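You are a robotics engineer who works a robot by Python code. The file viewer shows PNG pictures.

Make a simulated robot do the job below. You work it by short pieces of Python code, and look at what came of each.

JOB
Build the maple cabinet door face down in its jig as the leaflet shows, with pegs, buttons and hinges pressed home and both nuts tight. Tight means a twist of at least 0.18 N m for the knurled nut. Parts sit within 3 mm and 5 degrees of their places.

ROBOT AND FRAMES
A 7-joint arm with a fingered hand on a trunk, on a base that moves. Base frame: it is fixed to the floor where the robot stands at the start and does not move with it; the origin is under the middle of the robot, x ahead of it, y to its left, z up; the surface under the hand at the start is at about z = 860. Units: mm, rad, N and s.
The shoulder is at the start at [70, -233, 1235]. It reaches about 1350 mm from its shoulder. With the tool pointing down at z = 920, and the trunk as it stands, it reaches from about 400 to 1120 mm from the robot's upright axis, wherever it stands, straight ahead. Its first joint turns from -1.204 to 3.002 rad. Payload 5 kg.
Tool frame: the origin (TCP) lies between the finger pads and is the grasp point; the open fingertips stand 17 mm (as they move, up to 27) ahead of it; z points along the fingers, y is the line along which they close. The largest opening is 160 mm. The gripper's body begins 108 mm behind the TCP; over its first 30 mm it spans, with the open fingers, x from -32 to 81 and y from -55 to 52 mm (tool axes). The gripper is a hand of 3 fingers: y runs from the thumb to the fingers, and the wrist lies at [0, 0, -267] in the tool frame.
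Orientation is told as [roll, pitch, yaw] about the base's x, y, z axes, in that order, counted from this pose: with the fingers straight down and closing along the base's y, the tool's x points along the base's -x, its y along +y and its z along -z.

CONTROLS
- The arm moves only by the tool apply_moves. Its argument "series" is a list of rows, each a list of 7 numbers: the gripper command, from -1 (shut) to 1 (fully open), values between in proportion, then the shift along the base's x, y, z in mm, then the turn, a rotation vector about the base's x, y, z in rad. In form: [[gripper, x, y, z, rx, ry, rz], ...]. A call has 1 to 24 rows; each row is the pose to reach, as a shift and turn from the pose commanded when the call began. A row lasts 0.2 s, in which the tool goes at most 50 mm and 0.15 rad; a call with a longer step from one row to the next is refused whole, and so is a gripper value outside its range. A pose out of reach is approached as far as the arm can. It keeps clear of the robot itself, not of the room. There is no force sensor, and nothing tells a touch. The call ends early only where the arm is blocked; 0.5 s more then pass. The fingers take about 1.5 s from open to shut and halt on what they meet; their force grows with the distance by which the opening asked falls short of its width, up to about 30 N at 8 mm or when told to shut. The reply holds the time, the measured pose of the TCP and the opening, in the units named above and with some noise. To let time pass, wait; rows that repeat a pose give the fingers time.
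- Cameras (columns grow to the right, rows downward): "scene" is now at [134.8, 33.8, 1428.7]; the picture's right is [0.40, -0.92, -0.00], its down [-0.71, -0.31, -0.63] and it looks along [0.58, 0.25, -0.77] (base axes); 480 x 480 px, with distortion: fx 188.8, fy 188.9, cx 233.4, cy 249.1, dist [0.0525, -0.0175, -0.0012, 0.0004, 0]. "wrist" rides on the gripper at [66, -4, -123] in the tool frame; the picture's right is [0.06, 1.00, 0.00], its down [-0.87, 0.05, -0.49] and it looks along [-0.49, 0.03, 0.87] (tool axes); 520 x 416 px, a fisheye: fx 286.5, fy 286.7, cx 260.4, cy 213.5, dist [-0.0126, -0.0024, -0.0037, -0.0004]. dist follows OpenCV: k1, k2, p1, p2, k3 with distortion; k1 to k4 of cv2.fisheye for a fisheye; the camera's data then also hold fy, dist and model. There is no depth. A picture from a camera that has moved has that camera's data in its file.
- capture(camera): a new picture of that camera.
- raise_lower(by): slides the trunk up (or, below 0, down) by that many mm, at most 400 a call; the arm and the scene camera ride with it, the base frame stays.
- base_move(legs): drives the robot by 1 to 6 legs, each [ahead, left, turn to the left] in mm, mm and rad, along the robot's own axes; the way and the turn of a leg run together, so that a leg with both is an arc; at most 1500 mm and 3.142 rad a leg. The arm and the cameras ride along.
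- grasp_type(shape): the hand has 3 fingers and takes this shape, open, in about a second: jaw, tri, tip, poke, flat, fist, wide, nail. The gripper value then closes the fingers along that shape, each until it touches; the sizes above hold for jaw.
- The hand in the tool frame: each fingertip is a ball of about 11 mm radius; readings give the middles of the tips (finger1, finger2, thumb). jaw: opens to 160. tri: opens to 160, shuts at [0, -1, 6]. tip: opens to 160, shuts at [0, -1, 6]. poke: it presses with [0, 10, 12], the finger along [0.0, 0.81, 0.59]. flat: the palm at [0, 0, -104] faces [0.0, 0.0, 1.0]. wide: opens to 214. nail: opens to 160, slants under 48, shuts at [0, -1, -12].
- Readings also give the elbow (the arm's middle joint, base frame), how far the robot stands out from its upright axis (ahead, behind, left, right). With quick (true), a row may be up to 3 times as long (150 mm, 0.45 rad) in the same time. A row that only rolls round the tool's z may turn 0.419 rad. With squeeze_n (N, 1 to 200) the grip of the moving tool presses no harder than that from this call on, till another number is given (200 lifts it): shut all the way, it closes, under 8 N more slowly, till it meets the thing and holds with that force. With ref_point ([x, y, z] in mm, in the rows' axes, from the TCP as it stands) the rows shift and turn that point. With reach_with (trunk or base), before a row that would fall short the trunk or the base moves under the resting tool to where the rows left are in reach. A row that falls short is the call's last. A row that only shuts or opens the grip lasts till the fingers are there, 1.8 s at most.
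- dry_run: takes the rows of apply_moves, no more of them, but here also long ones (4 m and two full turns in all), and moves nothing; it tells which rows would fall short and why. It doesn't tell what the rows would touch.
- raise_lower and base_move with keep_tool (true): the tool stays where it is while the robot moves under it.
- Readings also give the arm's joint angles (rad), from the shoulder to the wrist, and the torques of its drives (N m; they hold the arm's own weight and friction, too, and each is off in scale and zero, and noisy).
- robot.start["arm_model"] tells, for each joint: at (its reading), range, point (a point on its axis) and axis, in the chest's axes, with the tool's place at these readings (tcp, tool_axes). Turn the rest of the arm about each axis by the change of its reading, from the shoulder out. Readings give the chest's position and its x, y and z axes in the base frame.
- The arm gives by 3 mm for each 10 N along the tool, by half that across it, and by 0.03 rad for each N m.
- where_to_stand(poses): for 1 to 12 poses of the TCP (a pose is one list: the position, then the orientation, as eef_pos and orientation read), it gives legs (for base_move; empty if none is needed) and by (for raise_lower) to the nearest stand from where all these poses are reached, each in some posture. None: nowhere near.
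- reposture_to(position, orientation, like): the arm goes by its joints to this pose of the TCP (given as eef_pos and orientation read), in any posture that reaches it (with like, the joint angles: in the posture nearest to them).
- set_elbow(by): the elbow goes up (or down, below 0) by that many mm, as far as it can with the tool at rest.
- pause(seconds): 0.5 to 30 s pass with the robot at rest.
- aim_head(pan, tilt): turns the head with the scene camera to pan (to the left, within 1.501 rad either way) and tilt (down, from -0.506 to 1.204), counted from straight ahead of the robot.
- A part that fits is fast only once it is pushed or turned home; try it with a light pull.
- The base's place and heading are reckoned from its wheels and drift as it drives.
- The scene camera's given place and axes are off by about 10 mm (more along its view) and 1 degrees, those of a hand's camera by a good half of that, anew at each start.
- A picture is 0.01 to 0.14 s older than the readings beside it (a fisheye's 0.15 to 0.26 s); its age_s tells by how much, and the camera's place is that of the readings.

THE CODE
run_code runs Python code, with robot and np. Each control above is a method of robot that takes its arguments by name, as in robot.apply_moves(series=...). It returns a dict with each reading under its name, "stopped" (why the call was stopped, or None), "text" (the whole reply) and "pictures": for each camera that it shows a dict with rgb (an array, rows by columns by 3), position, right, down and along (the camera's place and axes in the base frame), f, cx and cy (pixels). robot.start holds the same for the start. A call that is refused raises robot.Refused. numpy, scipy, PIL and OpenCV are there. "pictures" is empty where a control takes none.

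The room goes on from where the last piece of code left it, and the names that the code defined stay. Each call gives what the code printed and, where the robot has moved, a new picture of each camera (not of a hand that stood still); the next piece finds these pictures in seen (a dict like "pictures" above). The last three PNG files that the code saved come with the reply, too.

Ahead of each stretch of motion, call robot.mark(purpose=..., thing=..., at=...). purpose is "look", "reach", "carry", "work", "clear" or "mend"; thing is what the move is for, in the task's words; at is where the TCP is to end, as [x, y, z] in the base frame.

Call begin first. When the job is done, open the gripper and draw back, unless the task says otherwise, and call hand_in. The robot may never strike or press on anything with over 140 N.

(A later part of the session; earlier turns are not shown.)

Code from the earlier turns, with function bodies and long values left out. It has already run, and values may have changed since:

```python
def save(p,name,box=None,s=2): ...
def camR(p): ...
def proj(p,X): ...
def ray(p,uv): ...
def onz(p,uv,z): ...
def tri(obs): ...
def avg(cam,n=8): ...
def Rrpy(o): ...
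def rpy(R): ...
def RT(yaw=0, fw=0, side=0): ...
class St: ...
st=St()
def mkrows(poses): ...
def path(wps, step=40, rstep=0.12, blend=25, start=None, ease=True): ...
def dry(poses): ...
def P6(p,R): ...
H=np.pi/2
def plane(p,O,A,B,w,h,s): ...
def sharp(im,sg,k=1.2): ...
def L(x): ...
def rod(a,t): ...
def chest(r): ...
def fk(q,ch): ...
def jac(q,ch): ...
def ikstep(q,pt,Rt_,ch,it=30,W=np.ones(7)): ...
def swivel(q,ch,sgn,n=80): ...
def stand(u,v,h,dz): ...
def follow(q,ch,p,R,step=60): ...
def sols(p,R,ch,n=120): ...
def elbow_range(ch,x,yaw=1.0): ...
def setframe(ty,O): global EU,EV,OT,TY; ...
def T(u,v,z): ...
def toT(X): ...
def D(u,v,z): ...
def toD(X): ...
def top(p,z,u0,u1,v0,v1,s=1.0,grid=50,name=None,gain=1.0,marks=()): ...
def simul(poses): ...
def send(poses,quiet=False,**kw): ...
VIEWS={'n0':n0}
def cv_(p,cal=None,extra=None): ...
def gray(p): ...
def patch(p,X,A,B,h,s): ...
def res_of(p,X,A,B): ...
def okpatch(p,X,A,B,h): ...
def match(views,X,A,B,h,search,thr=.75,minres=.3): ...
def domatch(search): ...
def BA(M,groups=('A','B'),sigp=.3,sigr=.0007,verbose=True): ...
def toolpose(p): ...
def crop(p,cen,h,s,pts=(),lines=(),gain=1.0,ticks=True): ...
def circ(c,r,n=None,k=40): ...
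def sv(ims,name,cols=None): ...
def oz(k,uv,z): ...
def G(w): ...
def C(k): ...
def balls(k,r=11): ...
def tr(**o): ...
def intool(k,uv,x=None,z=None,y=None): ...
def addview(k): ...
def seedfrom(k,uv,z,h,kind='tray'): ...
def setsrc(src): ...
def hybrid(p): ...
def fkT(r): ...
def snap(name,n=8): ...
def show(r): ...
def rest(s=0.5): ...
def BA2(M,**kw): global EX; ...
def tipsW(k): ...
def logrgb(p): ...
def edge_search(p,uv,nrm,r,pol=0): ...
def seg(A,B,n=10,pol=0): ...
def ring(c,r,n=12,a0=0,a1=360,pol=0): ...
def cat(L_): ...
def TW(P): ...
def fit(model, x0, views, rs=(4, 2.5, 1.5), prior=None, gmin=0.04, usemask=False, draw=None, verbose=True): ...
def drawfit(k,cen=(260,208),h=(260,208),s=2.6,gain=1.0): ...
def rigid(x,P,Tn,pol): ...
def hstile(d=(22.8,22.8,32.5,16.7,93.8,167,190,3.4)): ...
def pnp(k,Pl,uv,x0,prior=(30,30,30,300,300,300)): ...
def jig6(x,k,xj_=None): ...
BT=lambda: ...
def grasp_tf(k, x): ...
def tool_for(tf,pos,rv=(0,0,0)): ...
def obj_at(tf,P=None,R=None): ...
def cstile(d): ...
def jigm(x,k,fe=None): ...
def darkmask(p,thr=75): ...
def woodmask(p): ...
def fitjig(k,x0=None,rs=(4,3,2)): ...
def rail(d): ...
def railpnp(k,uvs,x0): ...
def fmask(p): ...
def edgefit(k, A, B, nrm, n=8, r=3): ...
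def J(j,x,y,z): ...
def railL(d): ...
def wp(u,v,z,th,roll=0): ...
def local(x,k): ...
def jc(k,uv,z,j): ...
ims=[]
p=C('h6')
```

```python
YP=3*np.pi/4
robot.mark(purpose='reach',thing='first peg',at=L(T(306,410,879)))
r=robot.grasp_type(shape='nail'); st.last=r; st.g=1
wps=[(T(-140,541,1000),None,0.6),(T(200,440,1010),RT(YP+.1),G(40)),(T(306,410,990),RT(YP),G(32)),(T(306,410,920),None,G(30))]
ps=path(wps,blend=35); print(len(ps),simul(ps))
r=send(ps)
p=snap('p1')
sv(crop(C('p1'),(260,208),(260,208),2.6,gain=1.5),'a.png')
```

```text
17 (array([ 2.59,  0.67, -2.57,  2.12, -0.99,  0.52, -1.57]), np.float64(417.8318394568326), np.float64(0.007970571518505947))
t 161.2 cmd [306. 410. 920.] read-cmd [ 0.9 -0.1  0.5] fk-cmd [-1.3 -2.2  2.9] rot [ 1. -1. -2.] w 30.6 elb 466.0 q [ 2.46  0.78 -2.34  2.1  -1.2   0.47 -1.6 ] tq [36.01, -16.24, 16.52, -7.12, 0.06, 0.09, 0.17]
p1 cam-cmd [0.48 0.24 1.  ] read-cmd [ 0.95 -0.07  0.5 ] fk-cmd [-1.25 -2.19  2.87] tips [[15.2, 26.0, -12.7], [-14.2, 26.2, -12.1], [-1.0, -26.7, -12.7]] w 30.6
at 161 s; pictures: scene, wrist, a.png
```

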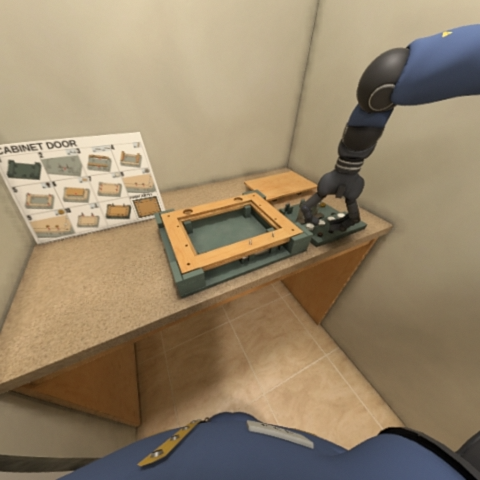

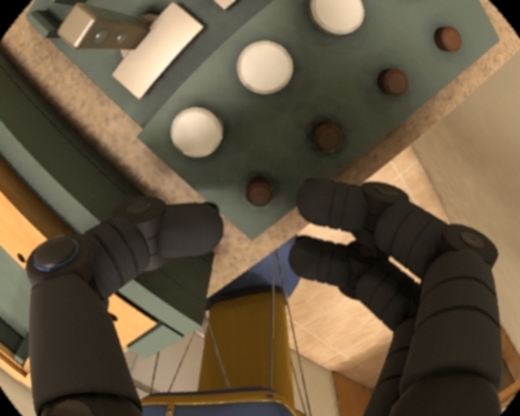

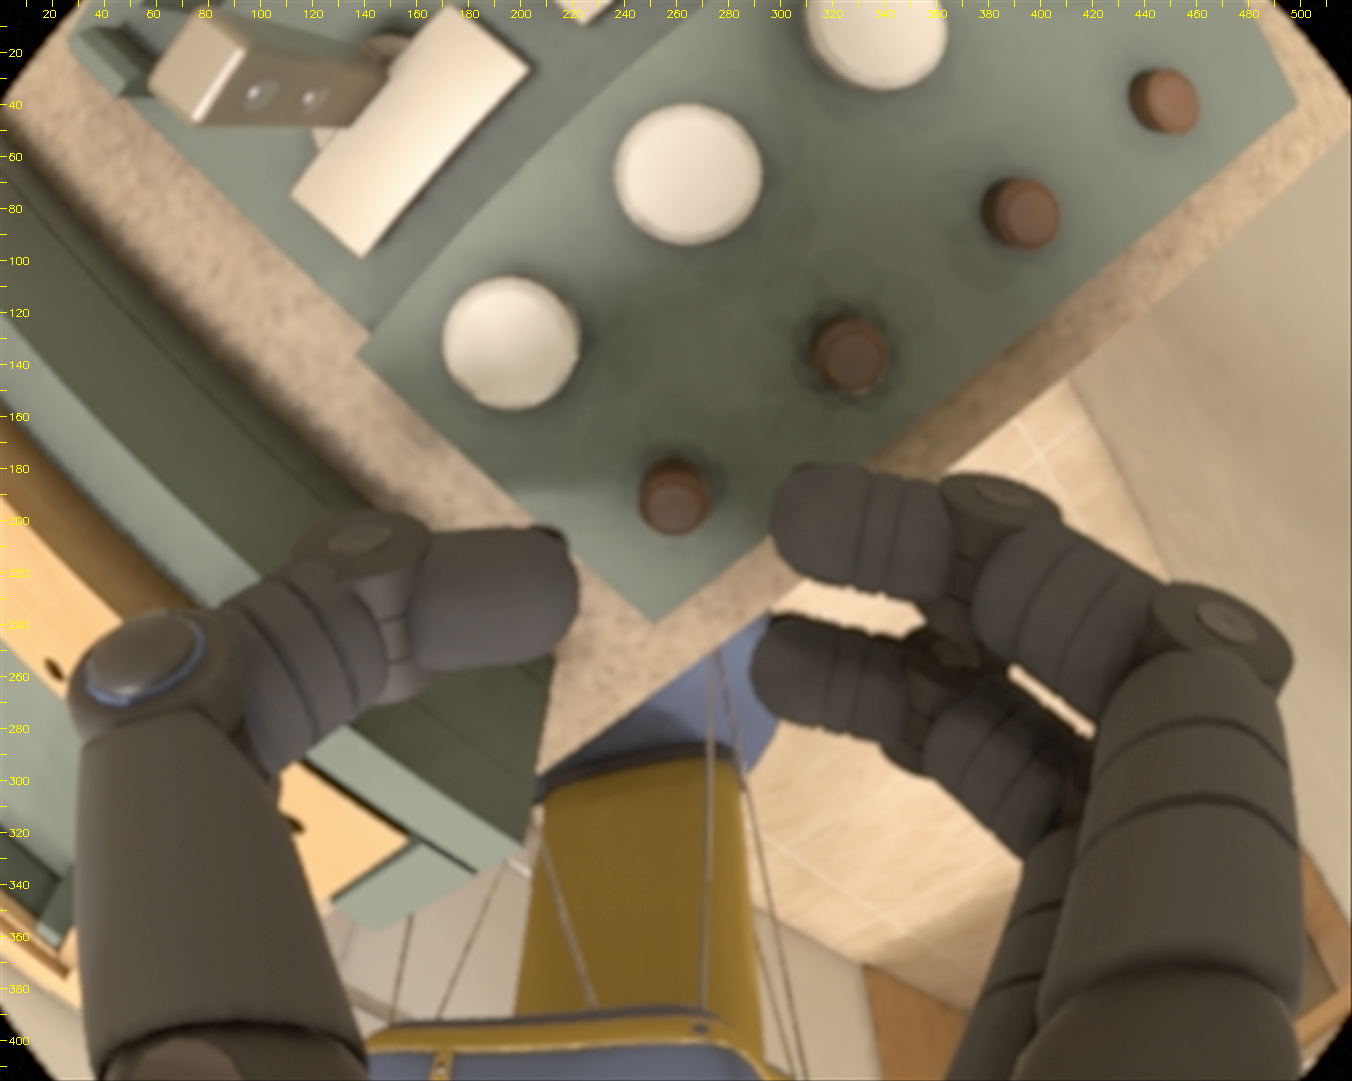

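```python
def cyl(k,u,v,r,zt,zb,n=8,parts='tbs',pol=0):
    cp=toT(C(k)['position']) if isinstance(k,str) else k
    a=np.degrees(np.arctan2(cp[1]-v,cp[0]-u)); d=np.hypot(cp[1]-v,cp[0]-u); w=np.degrees(np.arccos(min(r/max(d,1e-6),1)))
    S=[]
    if 't' in parts: S.append(ring((u,v,zt),r,n,a+w,a+360-w,pol))
    if 'T' in parts: S.append(ring((u,v,zt),r,n,a-w,a+w,pol))
    if 'b' in parts: S.append(ring((u,v,zb),r,n,a-w,a+w,pol))
    if 's' in parts:
        for s_ in (1,-1):
            x,y=u+r*np.cos(np.radians(a+s_*w)),v+r*np.sin(np.radians(a+s_*w))
            S.append(seg((x,y,zb),(x,y,zt),2,pol) if s_>0 else seg((x,y,zt),(x,y,zb),2,pol))
    return cat(S)
print(tr(p1=(260,193.5),h6=(25.5,127)), tr(p1=(260,193.5),h1=(460,231)))
print(tr(p1=(328,137.5),h6=(35.5,174)), tr(p1=(328,137.5),h1=(477.5,183.5)))
print(tr(p1=(394.5,82.5),h6=(49,224.5)), tr(p1=(394.5,82.5),h1=(493.5,129)))
print(tr(p1=(450.5,39.5),h1=(503,73)))
print('buttons',tr(p1=(195.5,132),h6=(70,119)),tr(p1=(264.5,66.5),h6=(79,172)),tr(p1=(264.5,66.5),h1=(435.5,177)))
vs=['p1','h1','h6','tray1']
CP={k:toT(C(k)['position']) for k in VIEWS if 'cmd' in VIEWS[k]}
def pegs(x,k):
    return cat([cyl(CP[k],x[3+2*i],x[4+2*i],x[0],x[1],x[2]) for i in range(4)])
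xp=fit(pegs,[7,887,878,306,410,356,410,406,410,456,410],vs,usemask=True,rs=(4,3,2,1.5))
sv([drawfit('p1',(360,120),(120,100),4,gain=1.6),drawfit('h1',(480,150),(40,100),4,gain=1.6),drawfit('h6',(40,170),(40,100),4,gain=1.6)],'a.png')
```

```text
(array([310.55, 411.97, 895.4 ]), array([ 1.6, -8.2, -4. , -3.2])) (array([304.49, 404.79, 885.  ]), array([ 1.9, -0.8, -0.6,  1.1]))
(array([356.19, 406.58, 884.6 ]), array([ 0.9, -2.6, -1.1, -1.3])) (array([354.91, 405.9 , 885.32]), array([ 0.2, -0. , -0.1,  0.1]))
(array([407.27, 407.17, 883.87]), array([ 0.6, -1.2, -0.4, -0.8])) (array([405.66, 407.81, 887.3 ]), array([ 0.6, -0. , -0.3,  0.2]))
(array([455.71, 408.53, 887.61]), array([-0.1, -0. ,  0.1, -0. ]))
buttons (array([308.54, 459.75, 892.66]), array([ 1.8, -8.1, -3.8, -4.1])) (array([354.65, 458.46, 884.66]), array([ 0.5, -1.4, -0.5, -0.9])) (array([354.26, 457.93, 886.05]), array([ 0.7, -0.2, -0.3,  0.4]))
fit [  8.01 886.8  878.47 306.67 408.22 356.67 408.44 405.98 407.63 457.16 408.38] sd [0.05 0.2  0.16 0.08 0.18 0.08 0.13 0.08 0.09 0.12 0.09] n 210 med px 0.39
at 161 s; pictures: none, as the robot has not moved
```

```python
xp=fit(pegs,[7,886.5,878,305.5,406,355.5,406.7,405.5,407.6,455.7,408.4],['p1','h1','h6'],usemask=True,rs=(3,2,1.5),gmin=.08)
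sv([drawfit('p1',(360,120),(120,100),4,gain=1.6),drawfit('h1',(480,150),(40,100),4,gain=1.6)[:, :320],drawfit('h6',(40,170),(40,100),4,gain=1.6)],'a.png')
im=np.hstack([drawfit('p1',(360,120),(120,100),4,gain=1.6),drawfit('h1',(480,150),(40,100),4,gain=1.6),drawfit('h6',(40,170),(40,100),4,gain=1.6)]); sv(im,'a.png')
def buts(x,k):
    return cat([cyl(CP[k],x[3+2*i],x[4+2*i],x[0],x[1],x[2],n=12) for i in range(4)])
xb=fit(buts,[15,885,878,304.5,457,354.5,458,404.5,459,454.5,459.5],['p1','h1','h6','tray1'],usemask=True,rs=(3,2,1.5),gmin=.08)
im=np.hstack([drawfit('p1',(260,90),(110,90),4,gain=1.2),drawfit('h1',(440,140),(40,90),4,gain=1.2),drawfit('h6',(80,150),(40,90),4,gain=1.2)]); sv(im,'b.png')
```

```text
fit [  7.97 887.43 878.82 306.64 408.52 356.37 408.98 405.76 407.76 456.69 408.47] sd [0.05 0.18 0.14 0.08 0.14 0.1  0.14 0.07 0.08 0.11 0.09] n 148 med px 0.28
fit [ 14.41 885.9  879.05 305.17 458.29 353.8  458.03 405.24 458.85 455.63 458.65] sd [0.04 0.15 0.16 0.08 0.08 0.06 0.07 0.1  0.08 0.11 0.14] n 218 med px 0.46
at 161 s; pictures: a.png, b.png
```

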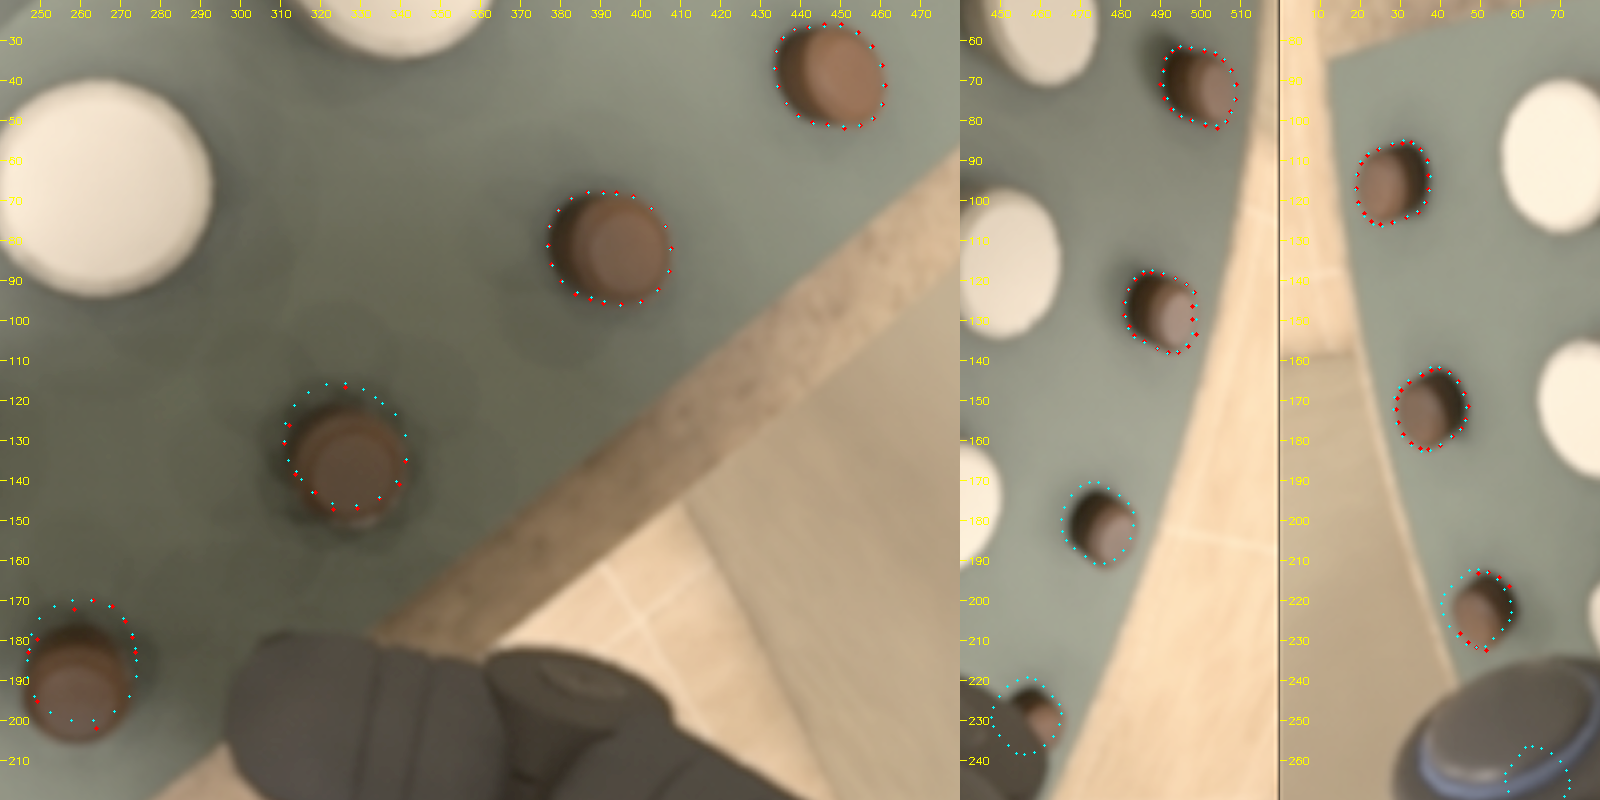

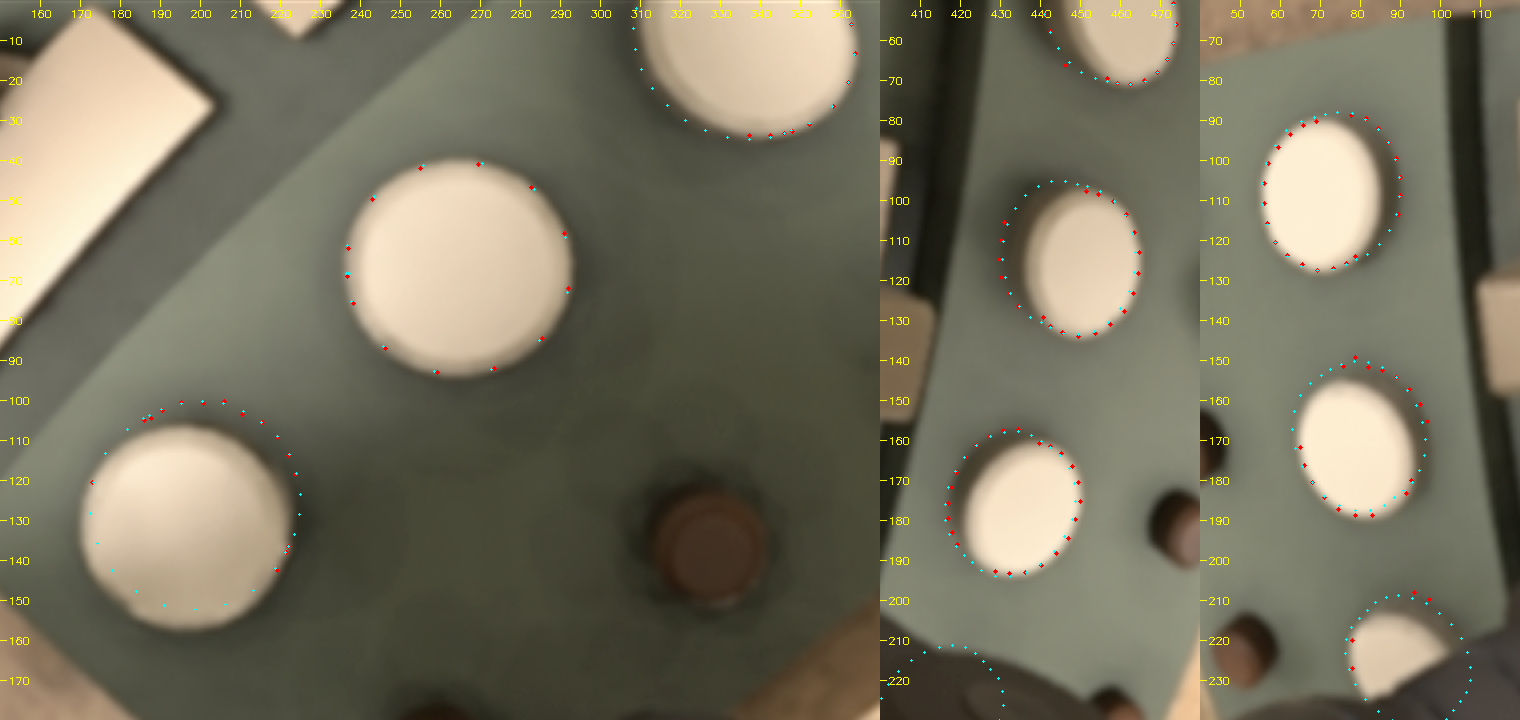

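```python
def pegs1(x,k):
    r,zt,h,u0,v0,th=x
    return cat([cyl(CP[k],u0+50*i*np.cos(th*1e-3),v0+50*i*np.sin(th*1e-3),r,zt,zt-h,n=10) for i in range(4)])
for uv in ((260,193.5),(328,137.5),(394.5,82.5),(450.5,39.5)): print(oz('p1',uv,887))
xp=fit(pegs1,[8,886,8,305.5,405.7,17],['p1'],rs=(3,2,1.5),gmin=.08)
a=drawfit('p1',(360,120),(120,100),4,gain=1.8)
for uv in ((195.5,132),(264.5,66.5),(337,8)): print(oz('p1',uv,885))
for z in (876,878,880): print(z,[oz('p1',uv,z).round(1) for uv in ((137.5,136),(252,239.5),(498.5,40))])
print(tr(p1=(252,239.5),h6=(11,84.5)))
sv(a,'a.png')
```

```text
[303.92 405.86 887.  ]
[354.79 406.53 887.  ]
[405.41 407.92 887.  ]
[456.23 408.27 887.  ]
fit [  7.94 890.76   8.02 304.55 407.35  15.38] sd [0.04 0.15 0.24 0.04 0.06 0.57] n 90 med px 0.13
[302.21 457.28 885.  ]
[353.93 458.07 885.  ]
[405.4  459.19 885.  ]
876 [array([271.4, 482.1, 876. ]), array([273. , 379.7, 876. ]), array([509.1, 383.3, 876. ])]
878 [array([272.4, 481.8, 878. ]), array([273.9, 380.6, 878. ]), array([507.1, 384.2, 878. ])]
880 [array([273.3, 481.5, 880. ]), array([274.9, 381.6, 880. ]), array([505.2, 385.1, 880. ])]
(array([275.91, 382.32, 879.03]), array([ 0.4, -2.3, -1.2, -0.8]))
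at 161 s; pictures: a.png
```

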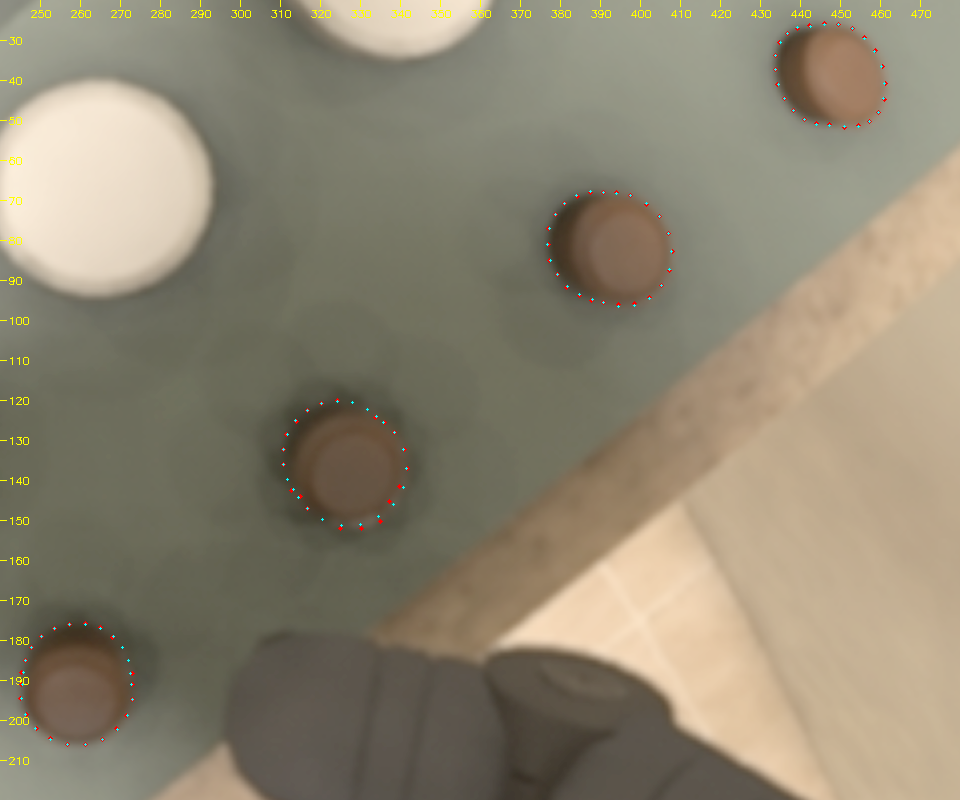

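```python
def at_tool(R,pos,off):
    # TCP so that the table point pos lies at off in the tool frame
    return T(*pos)-R@np.array(off,float)
Rp=RT(YP)
P1=at_tool(Rp,(304.5,407.1,889),(0,3,0))
r=send(path([(P1+[0,0,12],Rp,G(30)),(P1,None,None)],step=14,blend=0))
p=snap('p2'); CP['p2']=toT(C('p2')['position'])
def peg1(x,k): return cyl(CP[k],x[0],x[1],7.95,x[2],x[2]-8,n=10)
xq=fit(pegs1,xp,['p2'],rs=(4,3,2,1.5),gmin=.08,usemask=False)
a=drawfit('p2',(330,150),(150,130),4,gain=1.8)
sv(a,'a.png')
xq2=fit(peg1,[304.5,407.3,890.7],['p1','p2'],rs=(3,2,1.5),gmin=.08)
```

```text
t 162.3 cmd [302.38 409.22 889.  ] read-cmd [-0.9 -0.6 -0.1] fk-cmd [-2.5 -3.8  1.3] rot [ 1. -1. -0.] w 30.6 elb 480.0 q [ 2.38  0.8  -2.29  2.13 -1.22  0.41 -1.58] tq [36.89, -15.51, 16.67, -5.99, 0.06, 0.19, 0.14]
p2 cam-cmd [-1.68  0.03  0.3 ] read-cmd [-0.9  -0.65 -0.1 ] fk-cmd [-2.53 -3.77  1.33] tips [[15.2, 26.0, -12.7], [-14.2, 26.2, -12.1], [-1.0, -26.7, -12.7]] w 30.6
fit [  7.93 889.19   8.48 305.95 408.35  17.37] sd [0.03 0.12 0.19 0.04 0.06 0.6 ] n 93 med px 0.2
fit [304.39 407.18 890.13] sd [0.23 0.25 0.7 ] n 27 med px 0.14
at 162 s; pictures: scene, wrist, a.png
```

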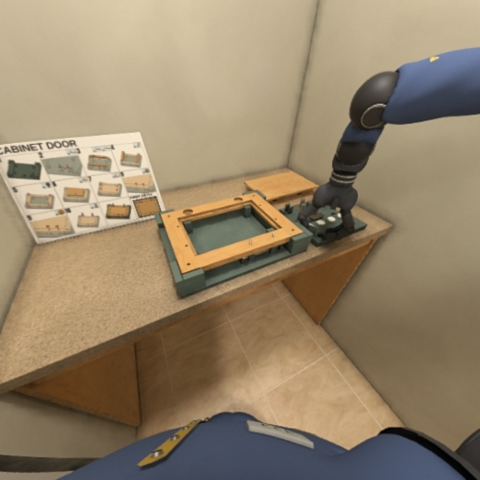

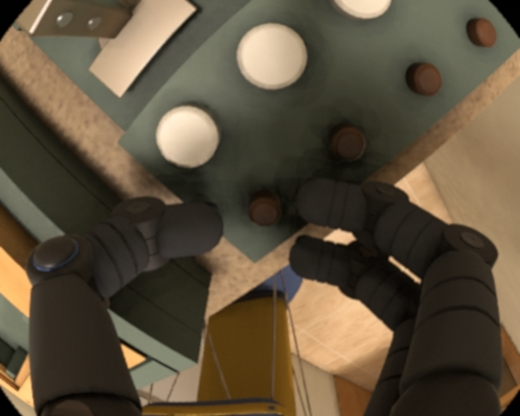

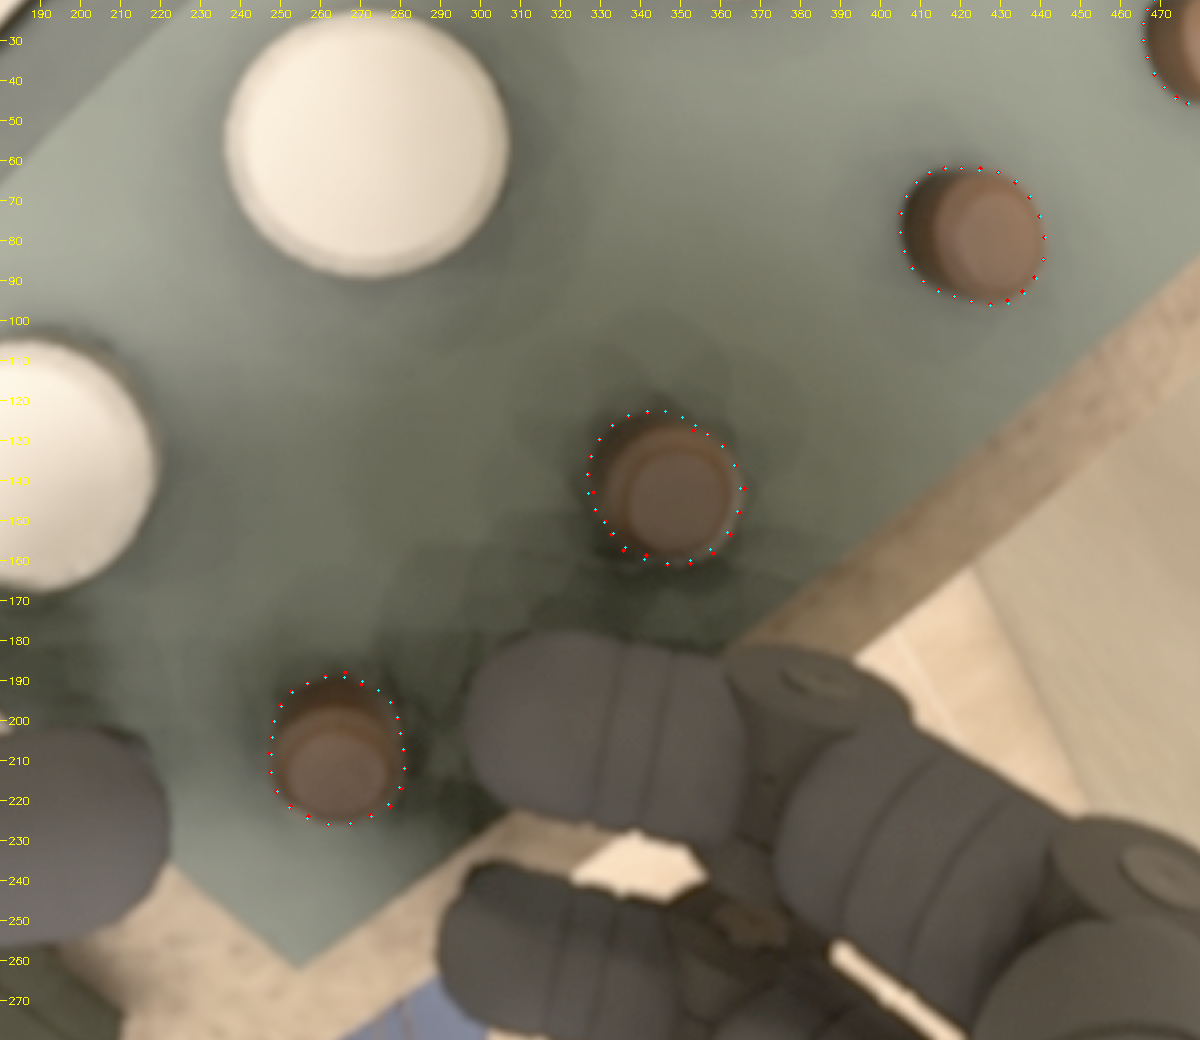

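```python
P1=at_tool(Rp,(305.6,408.1,880.5),(0,3,0))
r=send([(P1+[0,0,4],Rp,G(30)),(P1,Rp,G(30))])
p=snap('p3'); CP['p3']=toT(C('p3')['position'])
xq=fit(pegs1,[7.93,889.2,8.4,305.7,408.2,16.5],['p3'],rs=(4,3,2,1.5),gmin=.08,usemask=False)
a=drawfit('p3',(300,190),(120,100),4,gain=1.8)
r=send([(P1,Rp,-1)],squeeze_n=8)
p=snap('p4'); CP['p4']=toT(C('p4')['position'])
sv([a,crop(C('p4'),(260,220),(80,100),4,gain=2.0)],'a.png')
```

```text
t 163.1 cmd [303.48 410.22 880.5 ] read-cmd [-0.9 -0.1 -0.1] fk-cmd [-2.9 -2.6  3.4] rot [-1.  1. -0.] w 30.6 elb 484.0 q [ 2.37  0.8  -2.29  2.12 -1.22  0.39 -1.58] tq [37.66, -14.79, 16.96, -5.34, -0.02, 0.07, 0.22]
p3 cam-cmd [-1.56  0.14  0.75] read-cmd [-0.92 -0.12 -0.1 ] fk-cmd [-2.86 -2.65  3.39] tips [[15.2, 26.0, -12.7], [-14.2, 26.2, -12.1], [-1.0, -26.7, -12.7]] w 30.6
fit [  7.96 889.19   8.21 306.55 407.08  18.15] sd [0.04 0.12 0.19 0.04 0.06 0.62] n 86 med px 0.19
t 164.8 cmd [303.48 410.22 880.5 ] read-cmd [-0.8 -0.1 -0.2] fk-cmd [-2.9 -2.6  3.4] rot [ 2.  1. -0.] w 3.6 elb 484.0 q [ 2.37  0.8  -2.29  2.12 -1.22  0.39 -1.58] tq [37.24, -15.53, 17.01, -5.37, -0.1, 0.2, 0.21]
p4 cam-cmd [-1.35  0.23  0.73] read-cmd [-0.8  -0.06 -0.2 ] fk-cmd [-2.86 -2.65  3.39] tips [[15.5, 10.3, -11.2], [-14.9, 9.9, -13.2], [0.1, -14.6, -13.5]] w 3.6
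at 165 s; pictures: scene, wrist, a.png
```

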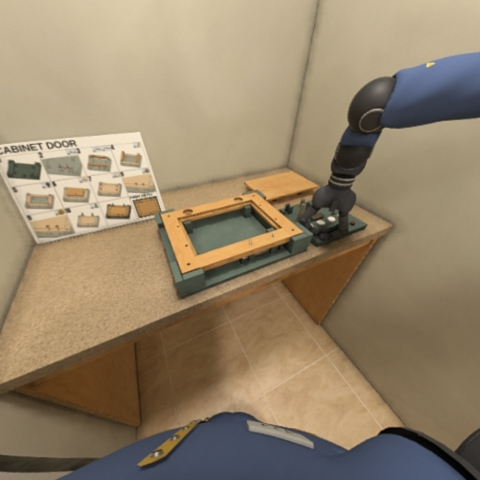

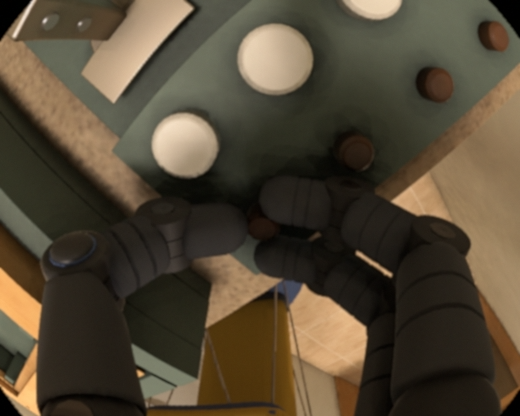

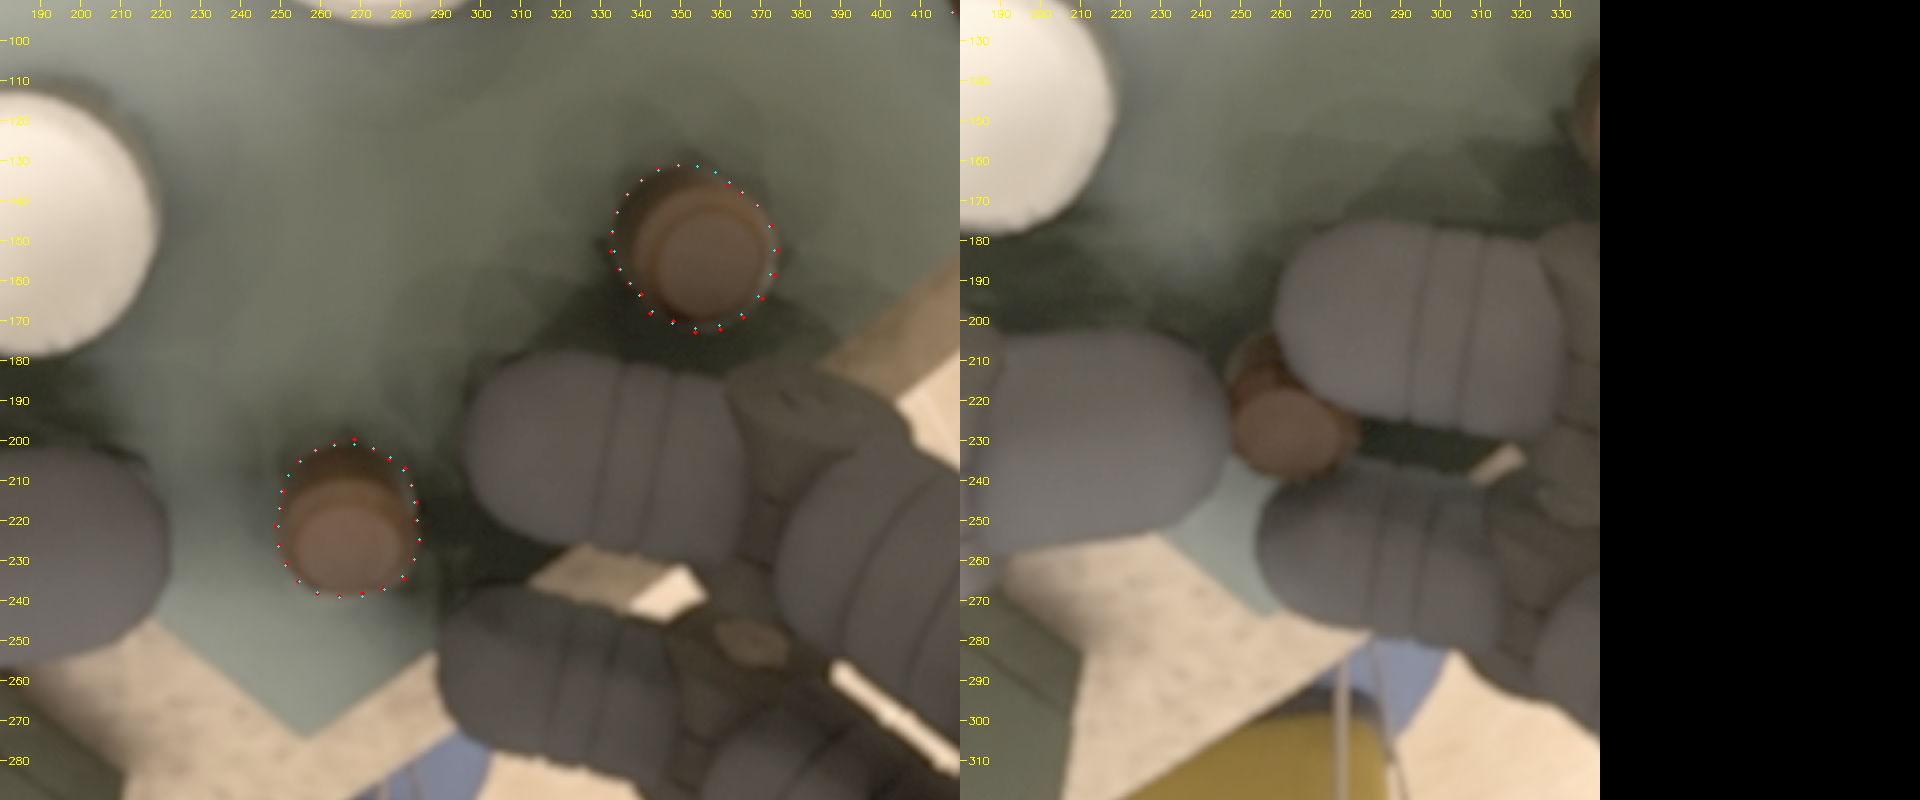

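```python
robot.mark(purpose='carry',thing='first peg',at=L(T(193,423,935)))
r=send([(P1+[0,0,d],Rp,-1) for d in (6,14,22,32,44)])
p=snap('p5'); CP['p5']=toT(C('p5')['position'])
sv([crop(C('p5'),(260,205),(50,50),8,gain=2.0)],'a.png')
```

```text
t 166.3 cmd [303.48 410.22 924.5 ] read-cmd [0.5 0.6 1.2] fk-cmd [-2.2 -2.   2.3] rot [ 2.  1. -0.] w 0.0 elb 477.0 q [ 2.42  0.8  -2.26  2.1  -1.26  0.46 -1.6 ] tq [36.19, -16.13, 16.41, -6.42, -0.09, 0.3, 0.17]
p5 cam-cmd [-1.07  0.73 -0.41] read-cmd [0.51 0.65 1.2 ] fk-cmd [-2.16 -1.99  2.26] tips [[15.4, 3.9, -12.9], [-15.1, 3.3, -13.4], [-0.2, -10.0, -14.6]] w 0.0
at 166 s; pictures: scene, wrist, a.png
```

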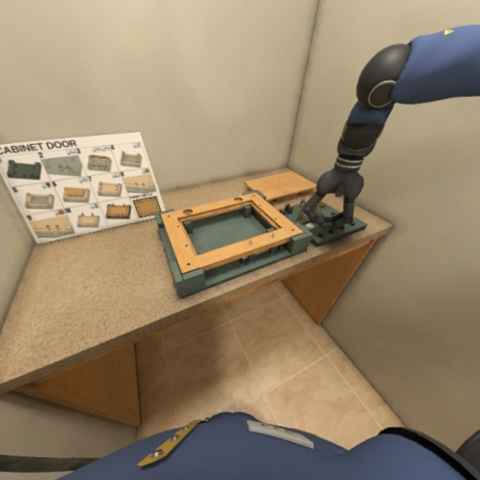

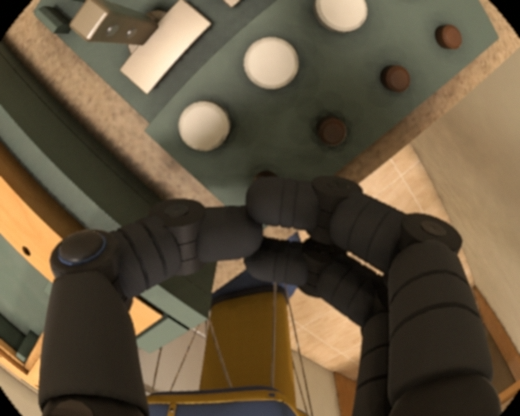

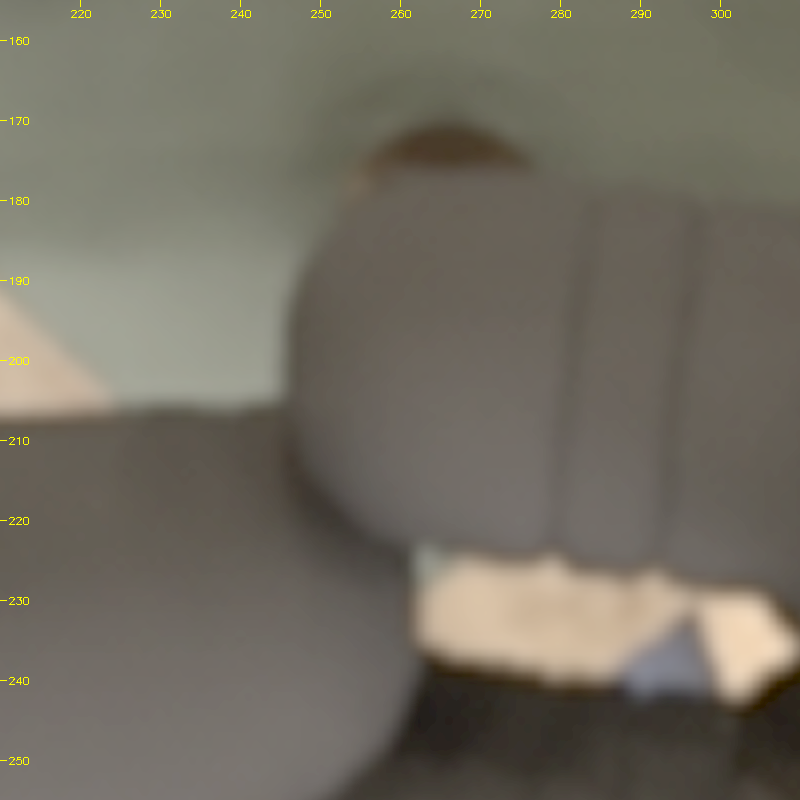

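```python
robot.mark(purpose='mend',thing='first peg',at=L(T(304,409,877)))
P1=at_tool(Rp,(306.0,407.6,877.0),(0,3,0))
r=send([(P1+[0,0,40],Rp,G(20)),(P1+[0,0,32],Rp,G(30)),(P1+[0,0,20],Rp,G(30)),(P1+[0,0,10],Rp,G(30)),(P1+[0,0,4],Rp,G(30)),(P1,Rp,G(30))],squeeze_n=200)
p=snap('p6'); CP['p6']=toT(C('p6')['position'])
def pegs234(x,k):
    r,zt,h,u0,v0,th=x
    return cat([cyl(CP[k],u0+50*i*np.cos(th*1e-3),v0+50*i*np.sin(th*1e-3),r,zt,zt-h,n=10) for i in (1,2,3)])
xq=fit(pegs1,[7.93,889.2,8.4,305.7,408.2,16.5],['p6'],rs=(5,4,3,2,1.5),gmin=.08,usemask=False)
a=drawfit('p6',(300,190),(120,100),4,gain=1.8)
sv(a,'a.png')
```

```text
t 167.9 cmd [303.88 409.72 877.  ] read-cmd [-0.5  0.4  3.4] fk-cmd [-2.  -1.8  5.8] rot [ 1. -1. -0.] w 30.7 elb 486.0 q [ 2.37  0.81 -2.29  2.12 -1.22  0.39 -1.58] tq [31.46, -14.37, 13.65, -4.05, 0.36, 0.27, 0.16]
p6 cam-cmd [-2.6   1.13  2.95] read-cmd [-0.47  0.4   3.4 ] fk-cmd [-2.04 -1.82  5.81] tips [[15.2, 26.5, -12.0], [-15.6, 26.2, -11.1], [0.6, -26.6, -14.3]] w 30.7
fit [  7.99 886.86   8.06 306.22 406.35  23.85] sd [0.04 0.12 0.2  0.04 0.07 0.7 ] n 82 med px 0.25
at 168 s; pictures: scene, wrist, a.png
```

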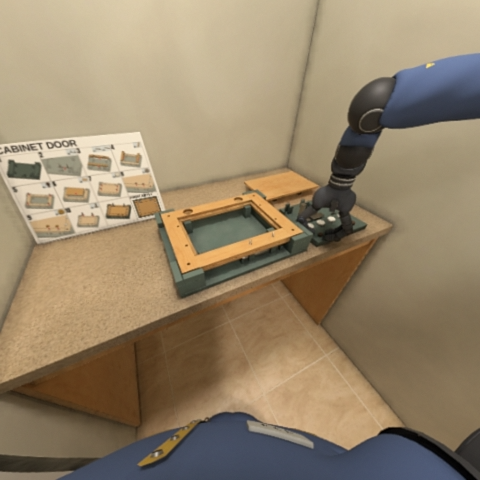

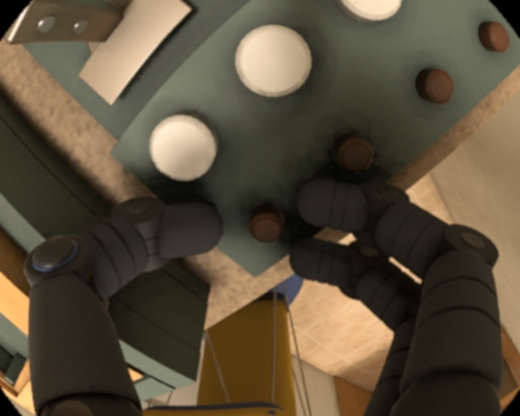

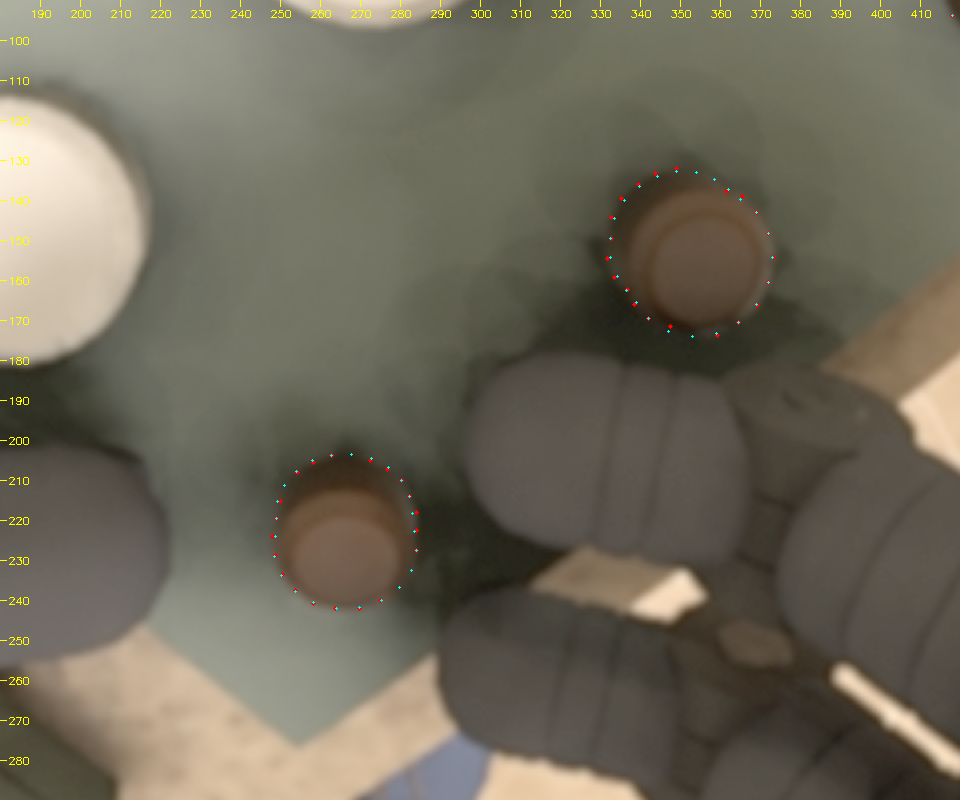

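```python
P1=P1+Rp@np.array([0,1.2,0])+[0,0,1.3]
r=send([(P1,Rp,G(30))],quiet=True)
r=send([(P1,Rp,-1)],squeeze_n=5)
p=snap('p7'); CP['p7']=toT(C('p7')['position'])
a=crop(C('p7'),(260,220),(50,50),8,gain=2.0,lines=balls('p7',10.5))
sv([a,crop(C('p4'),(260,220),(50,50),8,gain=2.0,lines=balls('p4',10.5))],'a.png')
```

```text
t 169.3 cmd [304.73 408.87 878.3 ] read-cmd [-0.7  0.1  1.2] fk-cmd [-1.8 -1.8  4.3] rot [ 2.  1. -0.] w 20.6 elb 488.0 q [ 2.37  0.81 -2.29  2.12 -1.22  0.39 -1.59] tq [33.28, -14.08, 14.17, -3.98, -0.34, 0.11, 0.21]
p7 cam-cmd [-0.83  0.64  2.35] read-cmd [-0.68  0.06  1.2 ] fk-cmd [-1.79 -1.81  4.32] tips [[14.6, 18.1, -12.1], [-14.7, 20.0, -11.4], [-0.8, -20.8, -13.8]] w 20.6
at 169 s; pictures: scene, wrist, a.png
```

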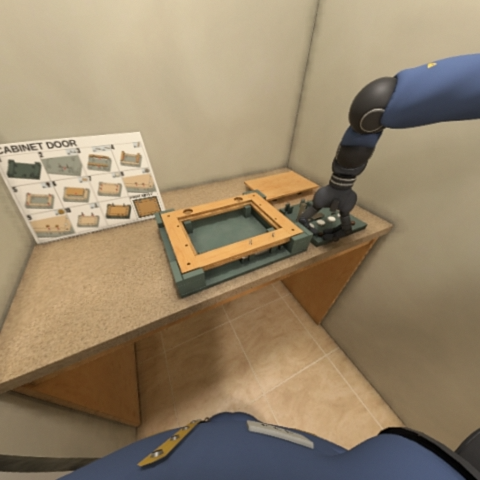

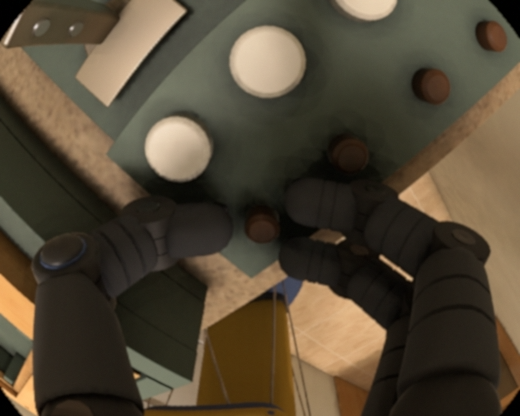

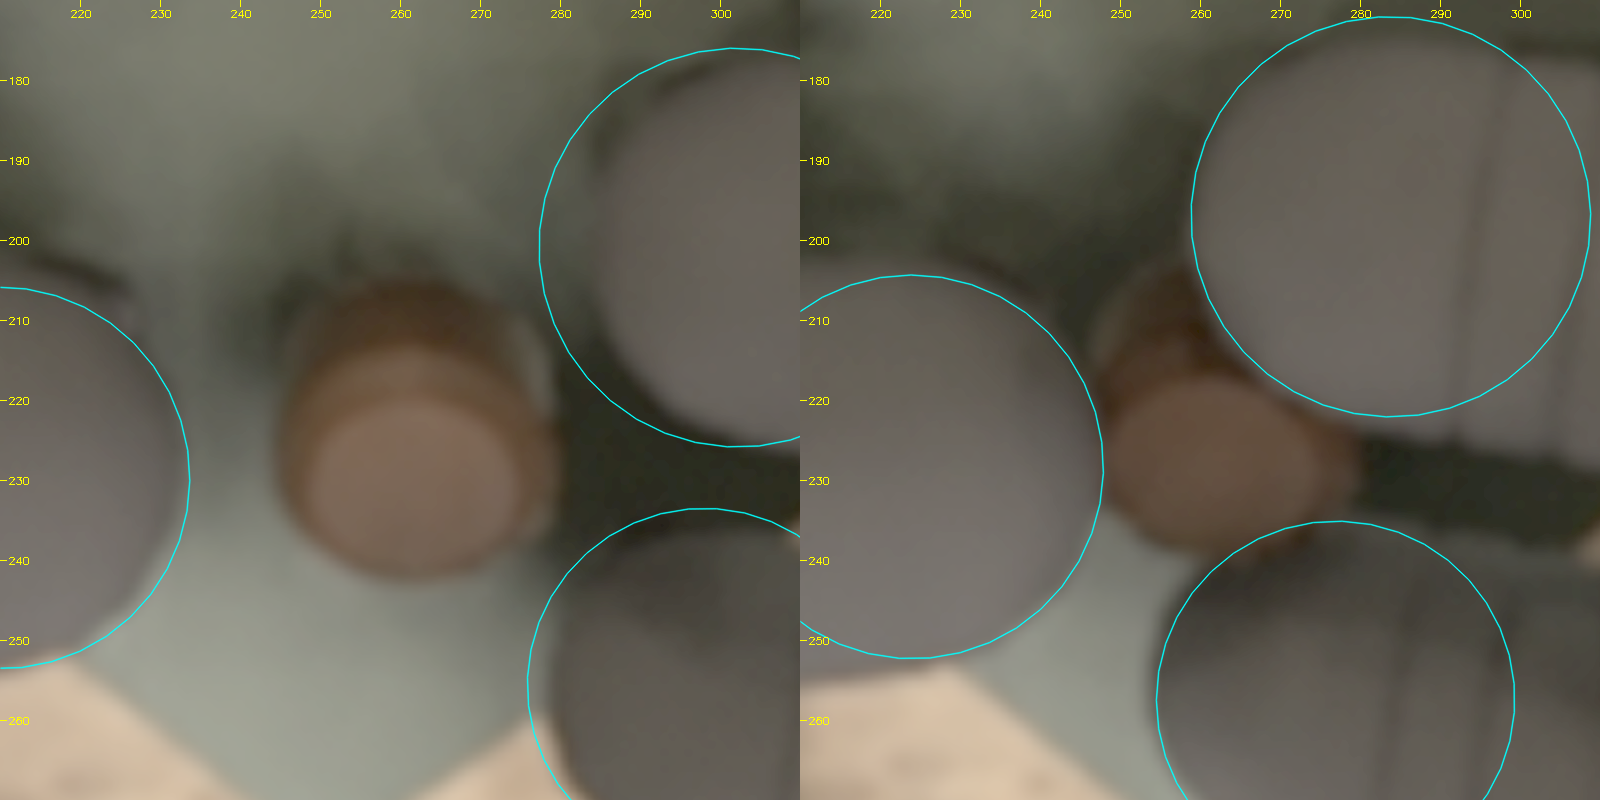

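```python
p=snap('p7b'); 
r=send([(P1,Rp,-1)]*4)
p=snap('p8'); CP['p8']=toT(C('p8')['position'])
a=crop(C('p8'),(260,220),(50,50),8,gain=2.0,lines=balls('p8',10.5))
sv([a,crop(C('p7b'),(260,220),(50,50),8,gain=2.0)],'a.png')
```

```text
p7b cam-cmd [-0.83  0.64  2.35] read-cmd [-0.68  0.06  1.2 ] fk-cmd [-1.79 -1.81  4.32] tips [[14.6, 18.1, -12.1], [-14.7, 20.0, -11.4], [-0.8, -20.8, -13.8]] w 20.6
t 170.4 cmd [304.73 408.87 878.3 ] read-cmd [0.6 1.3 1.5] fk-cmd [-1.8 -1.8  4.3] rot [ 1. -1. -0.] w 11.3 elb 485.0 q [ 2.37  0.81 -2.29  2.12 -1.22  0.39 -1.59] tq [34.78, -14.26, 15.41, -4.47, -0.1, 0.22, 0.25]
p8 cam-cmd [0.03 1.03 2.13] read-cmd [0.61 1.31 1.5 ] fk-cmd [-1.79 -1.81  4.32] tips [[14.8, 8.2, -12.8], [-14.8, 21.2, -12.8], [-0.1, -15.0, -14.2]] w 11.3
at 170 s; pictures: scene, wrist, a.png
```

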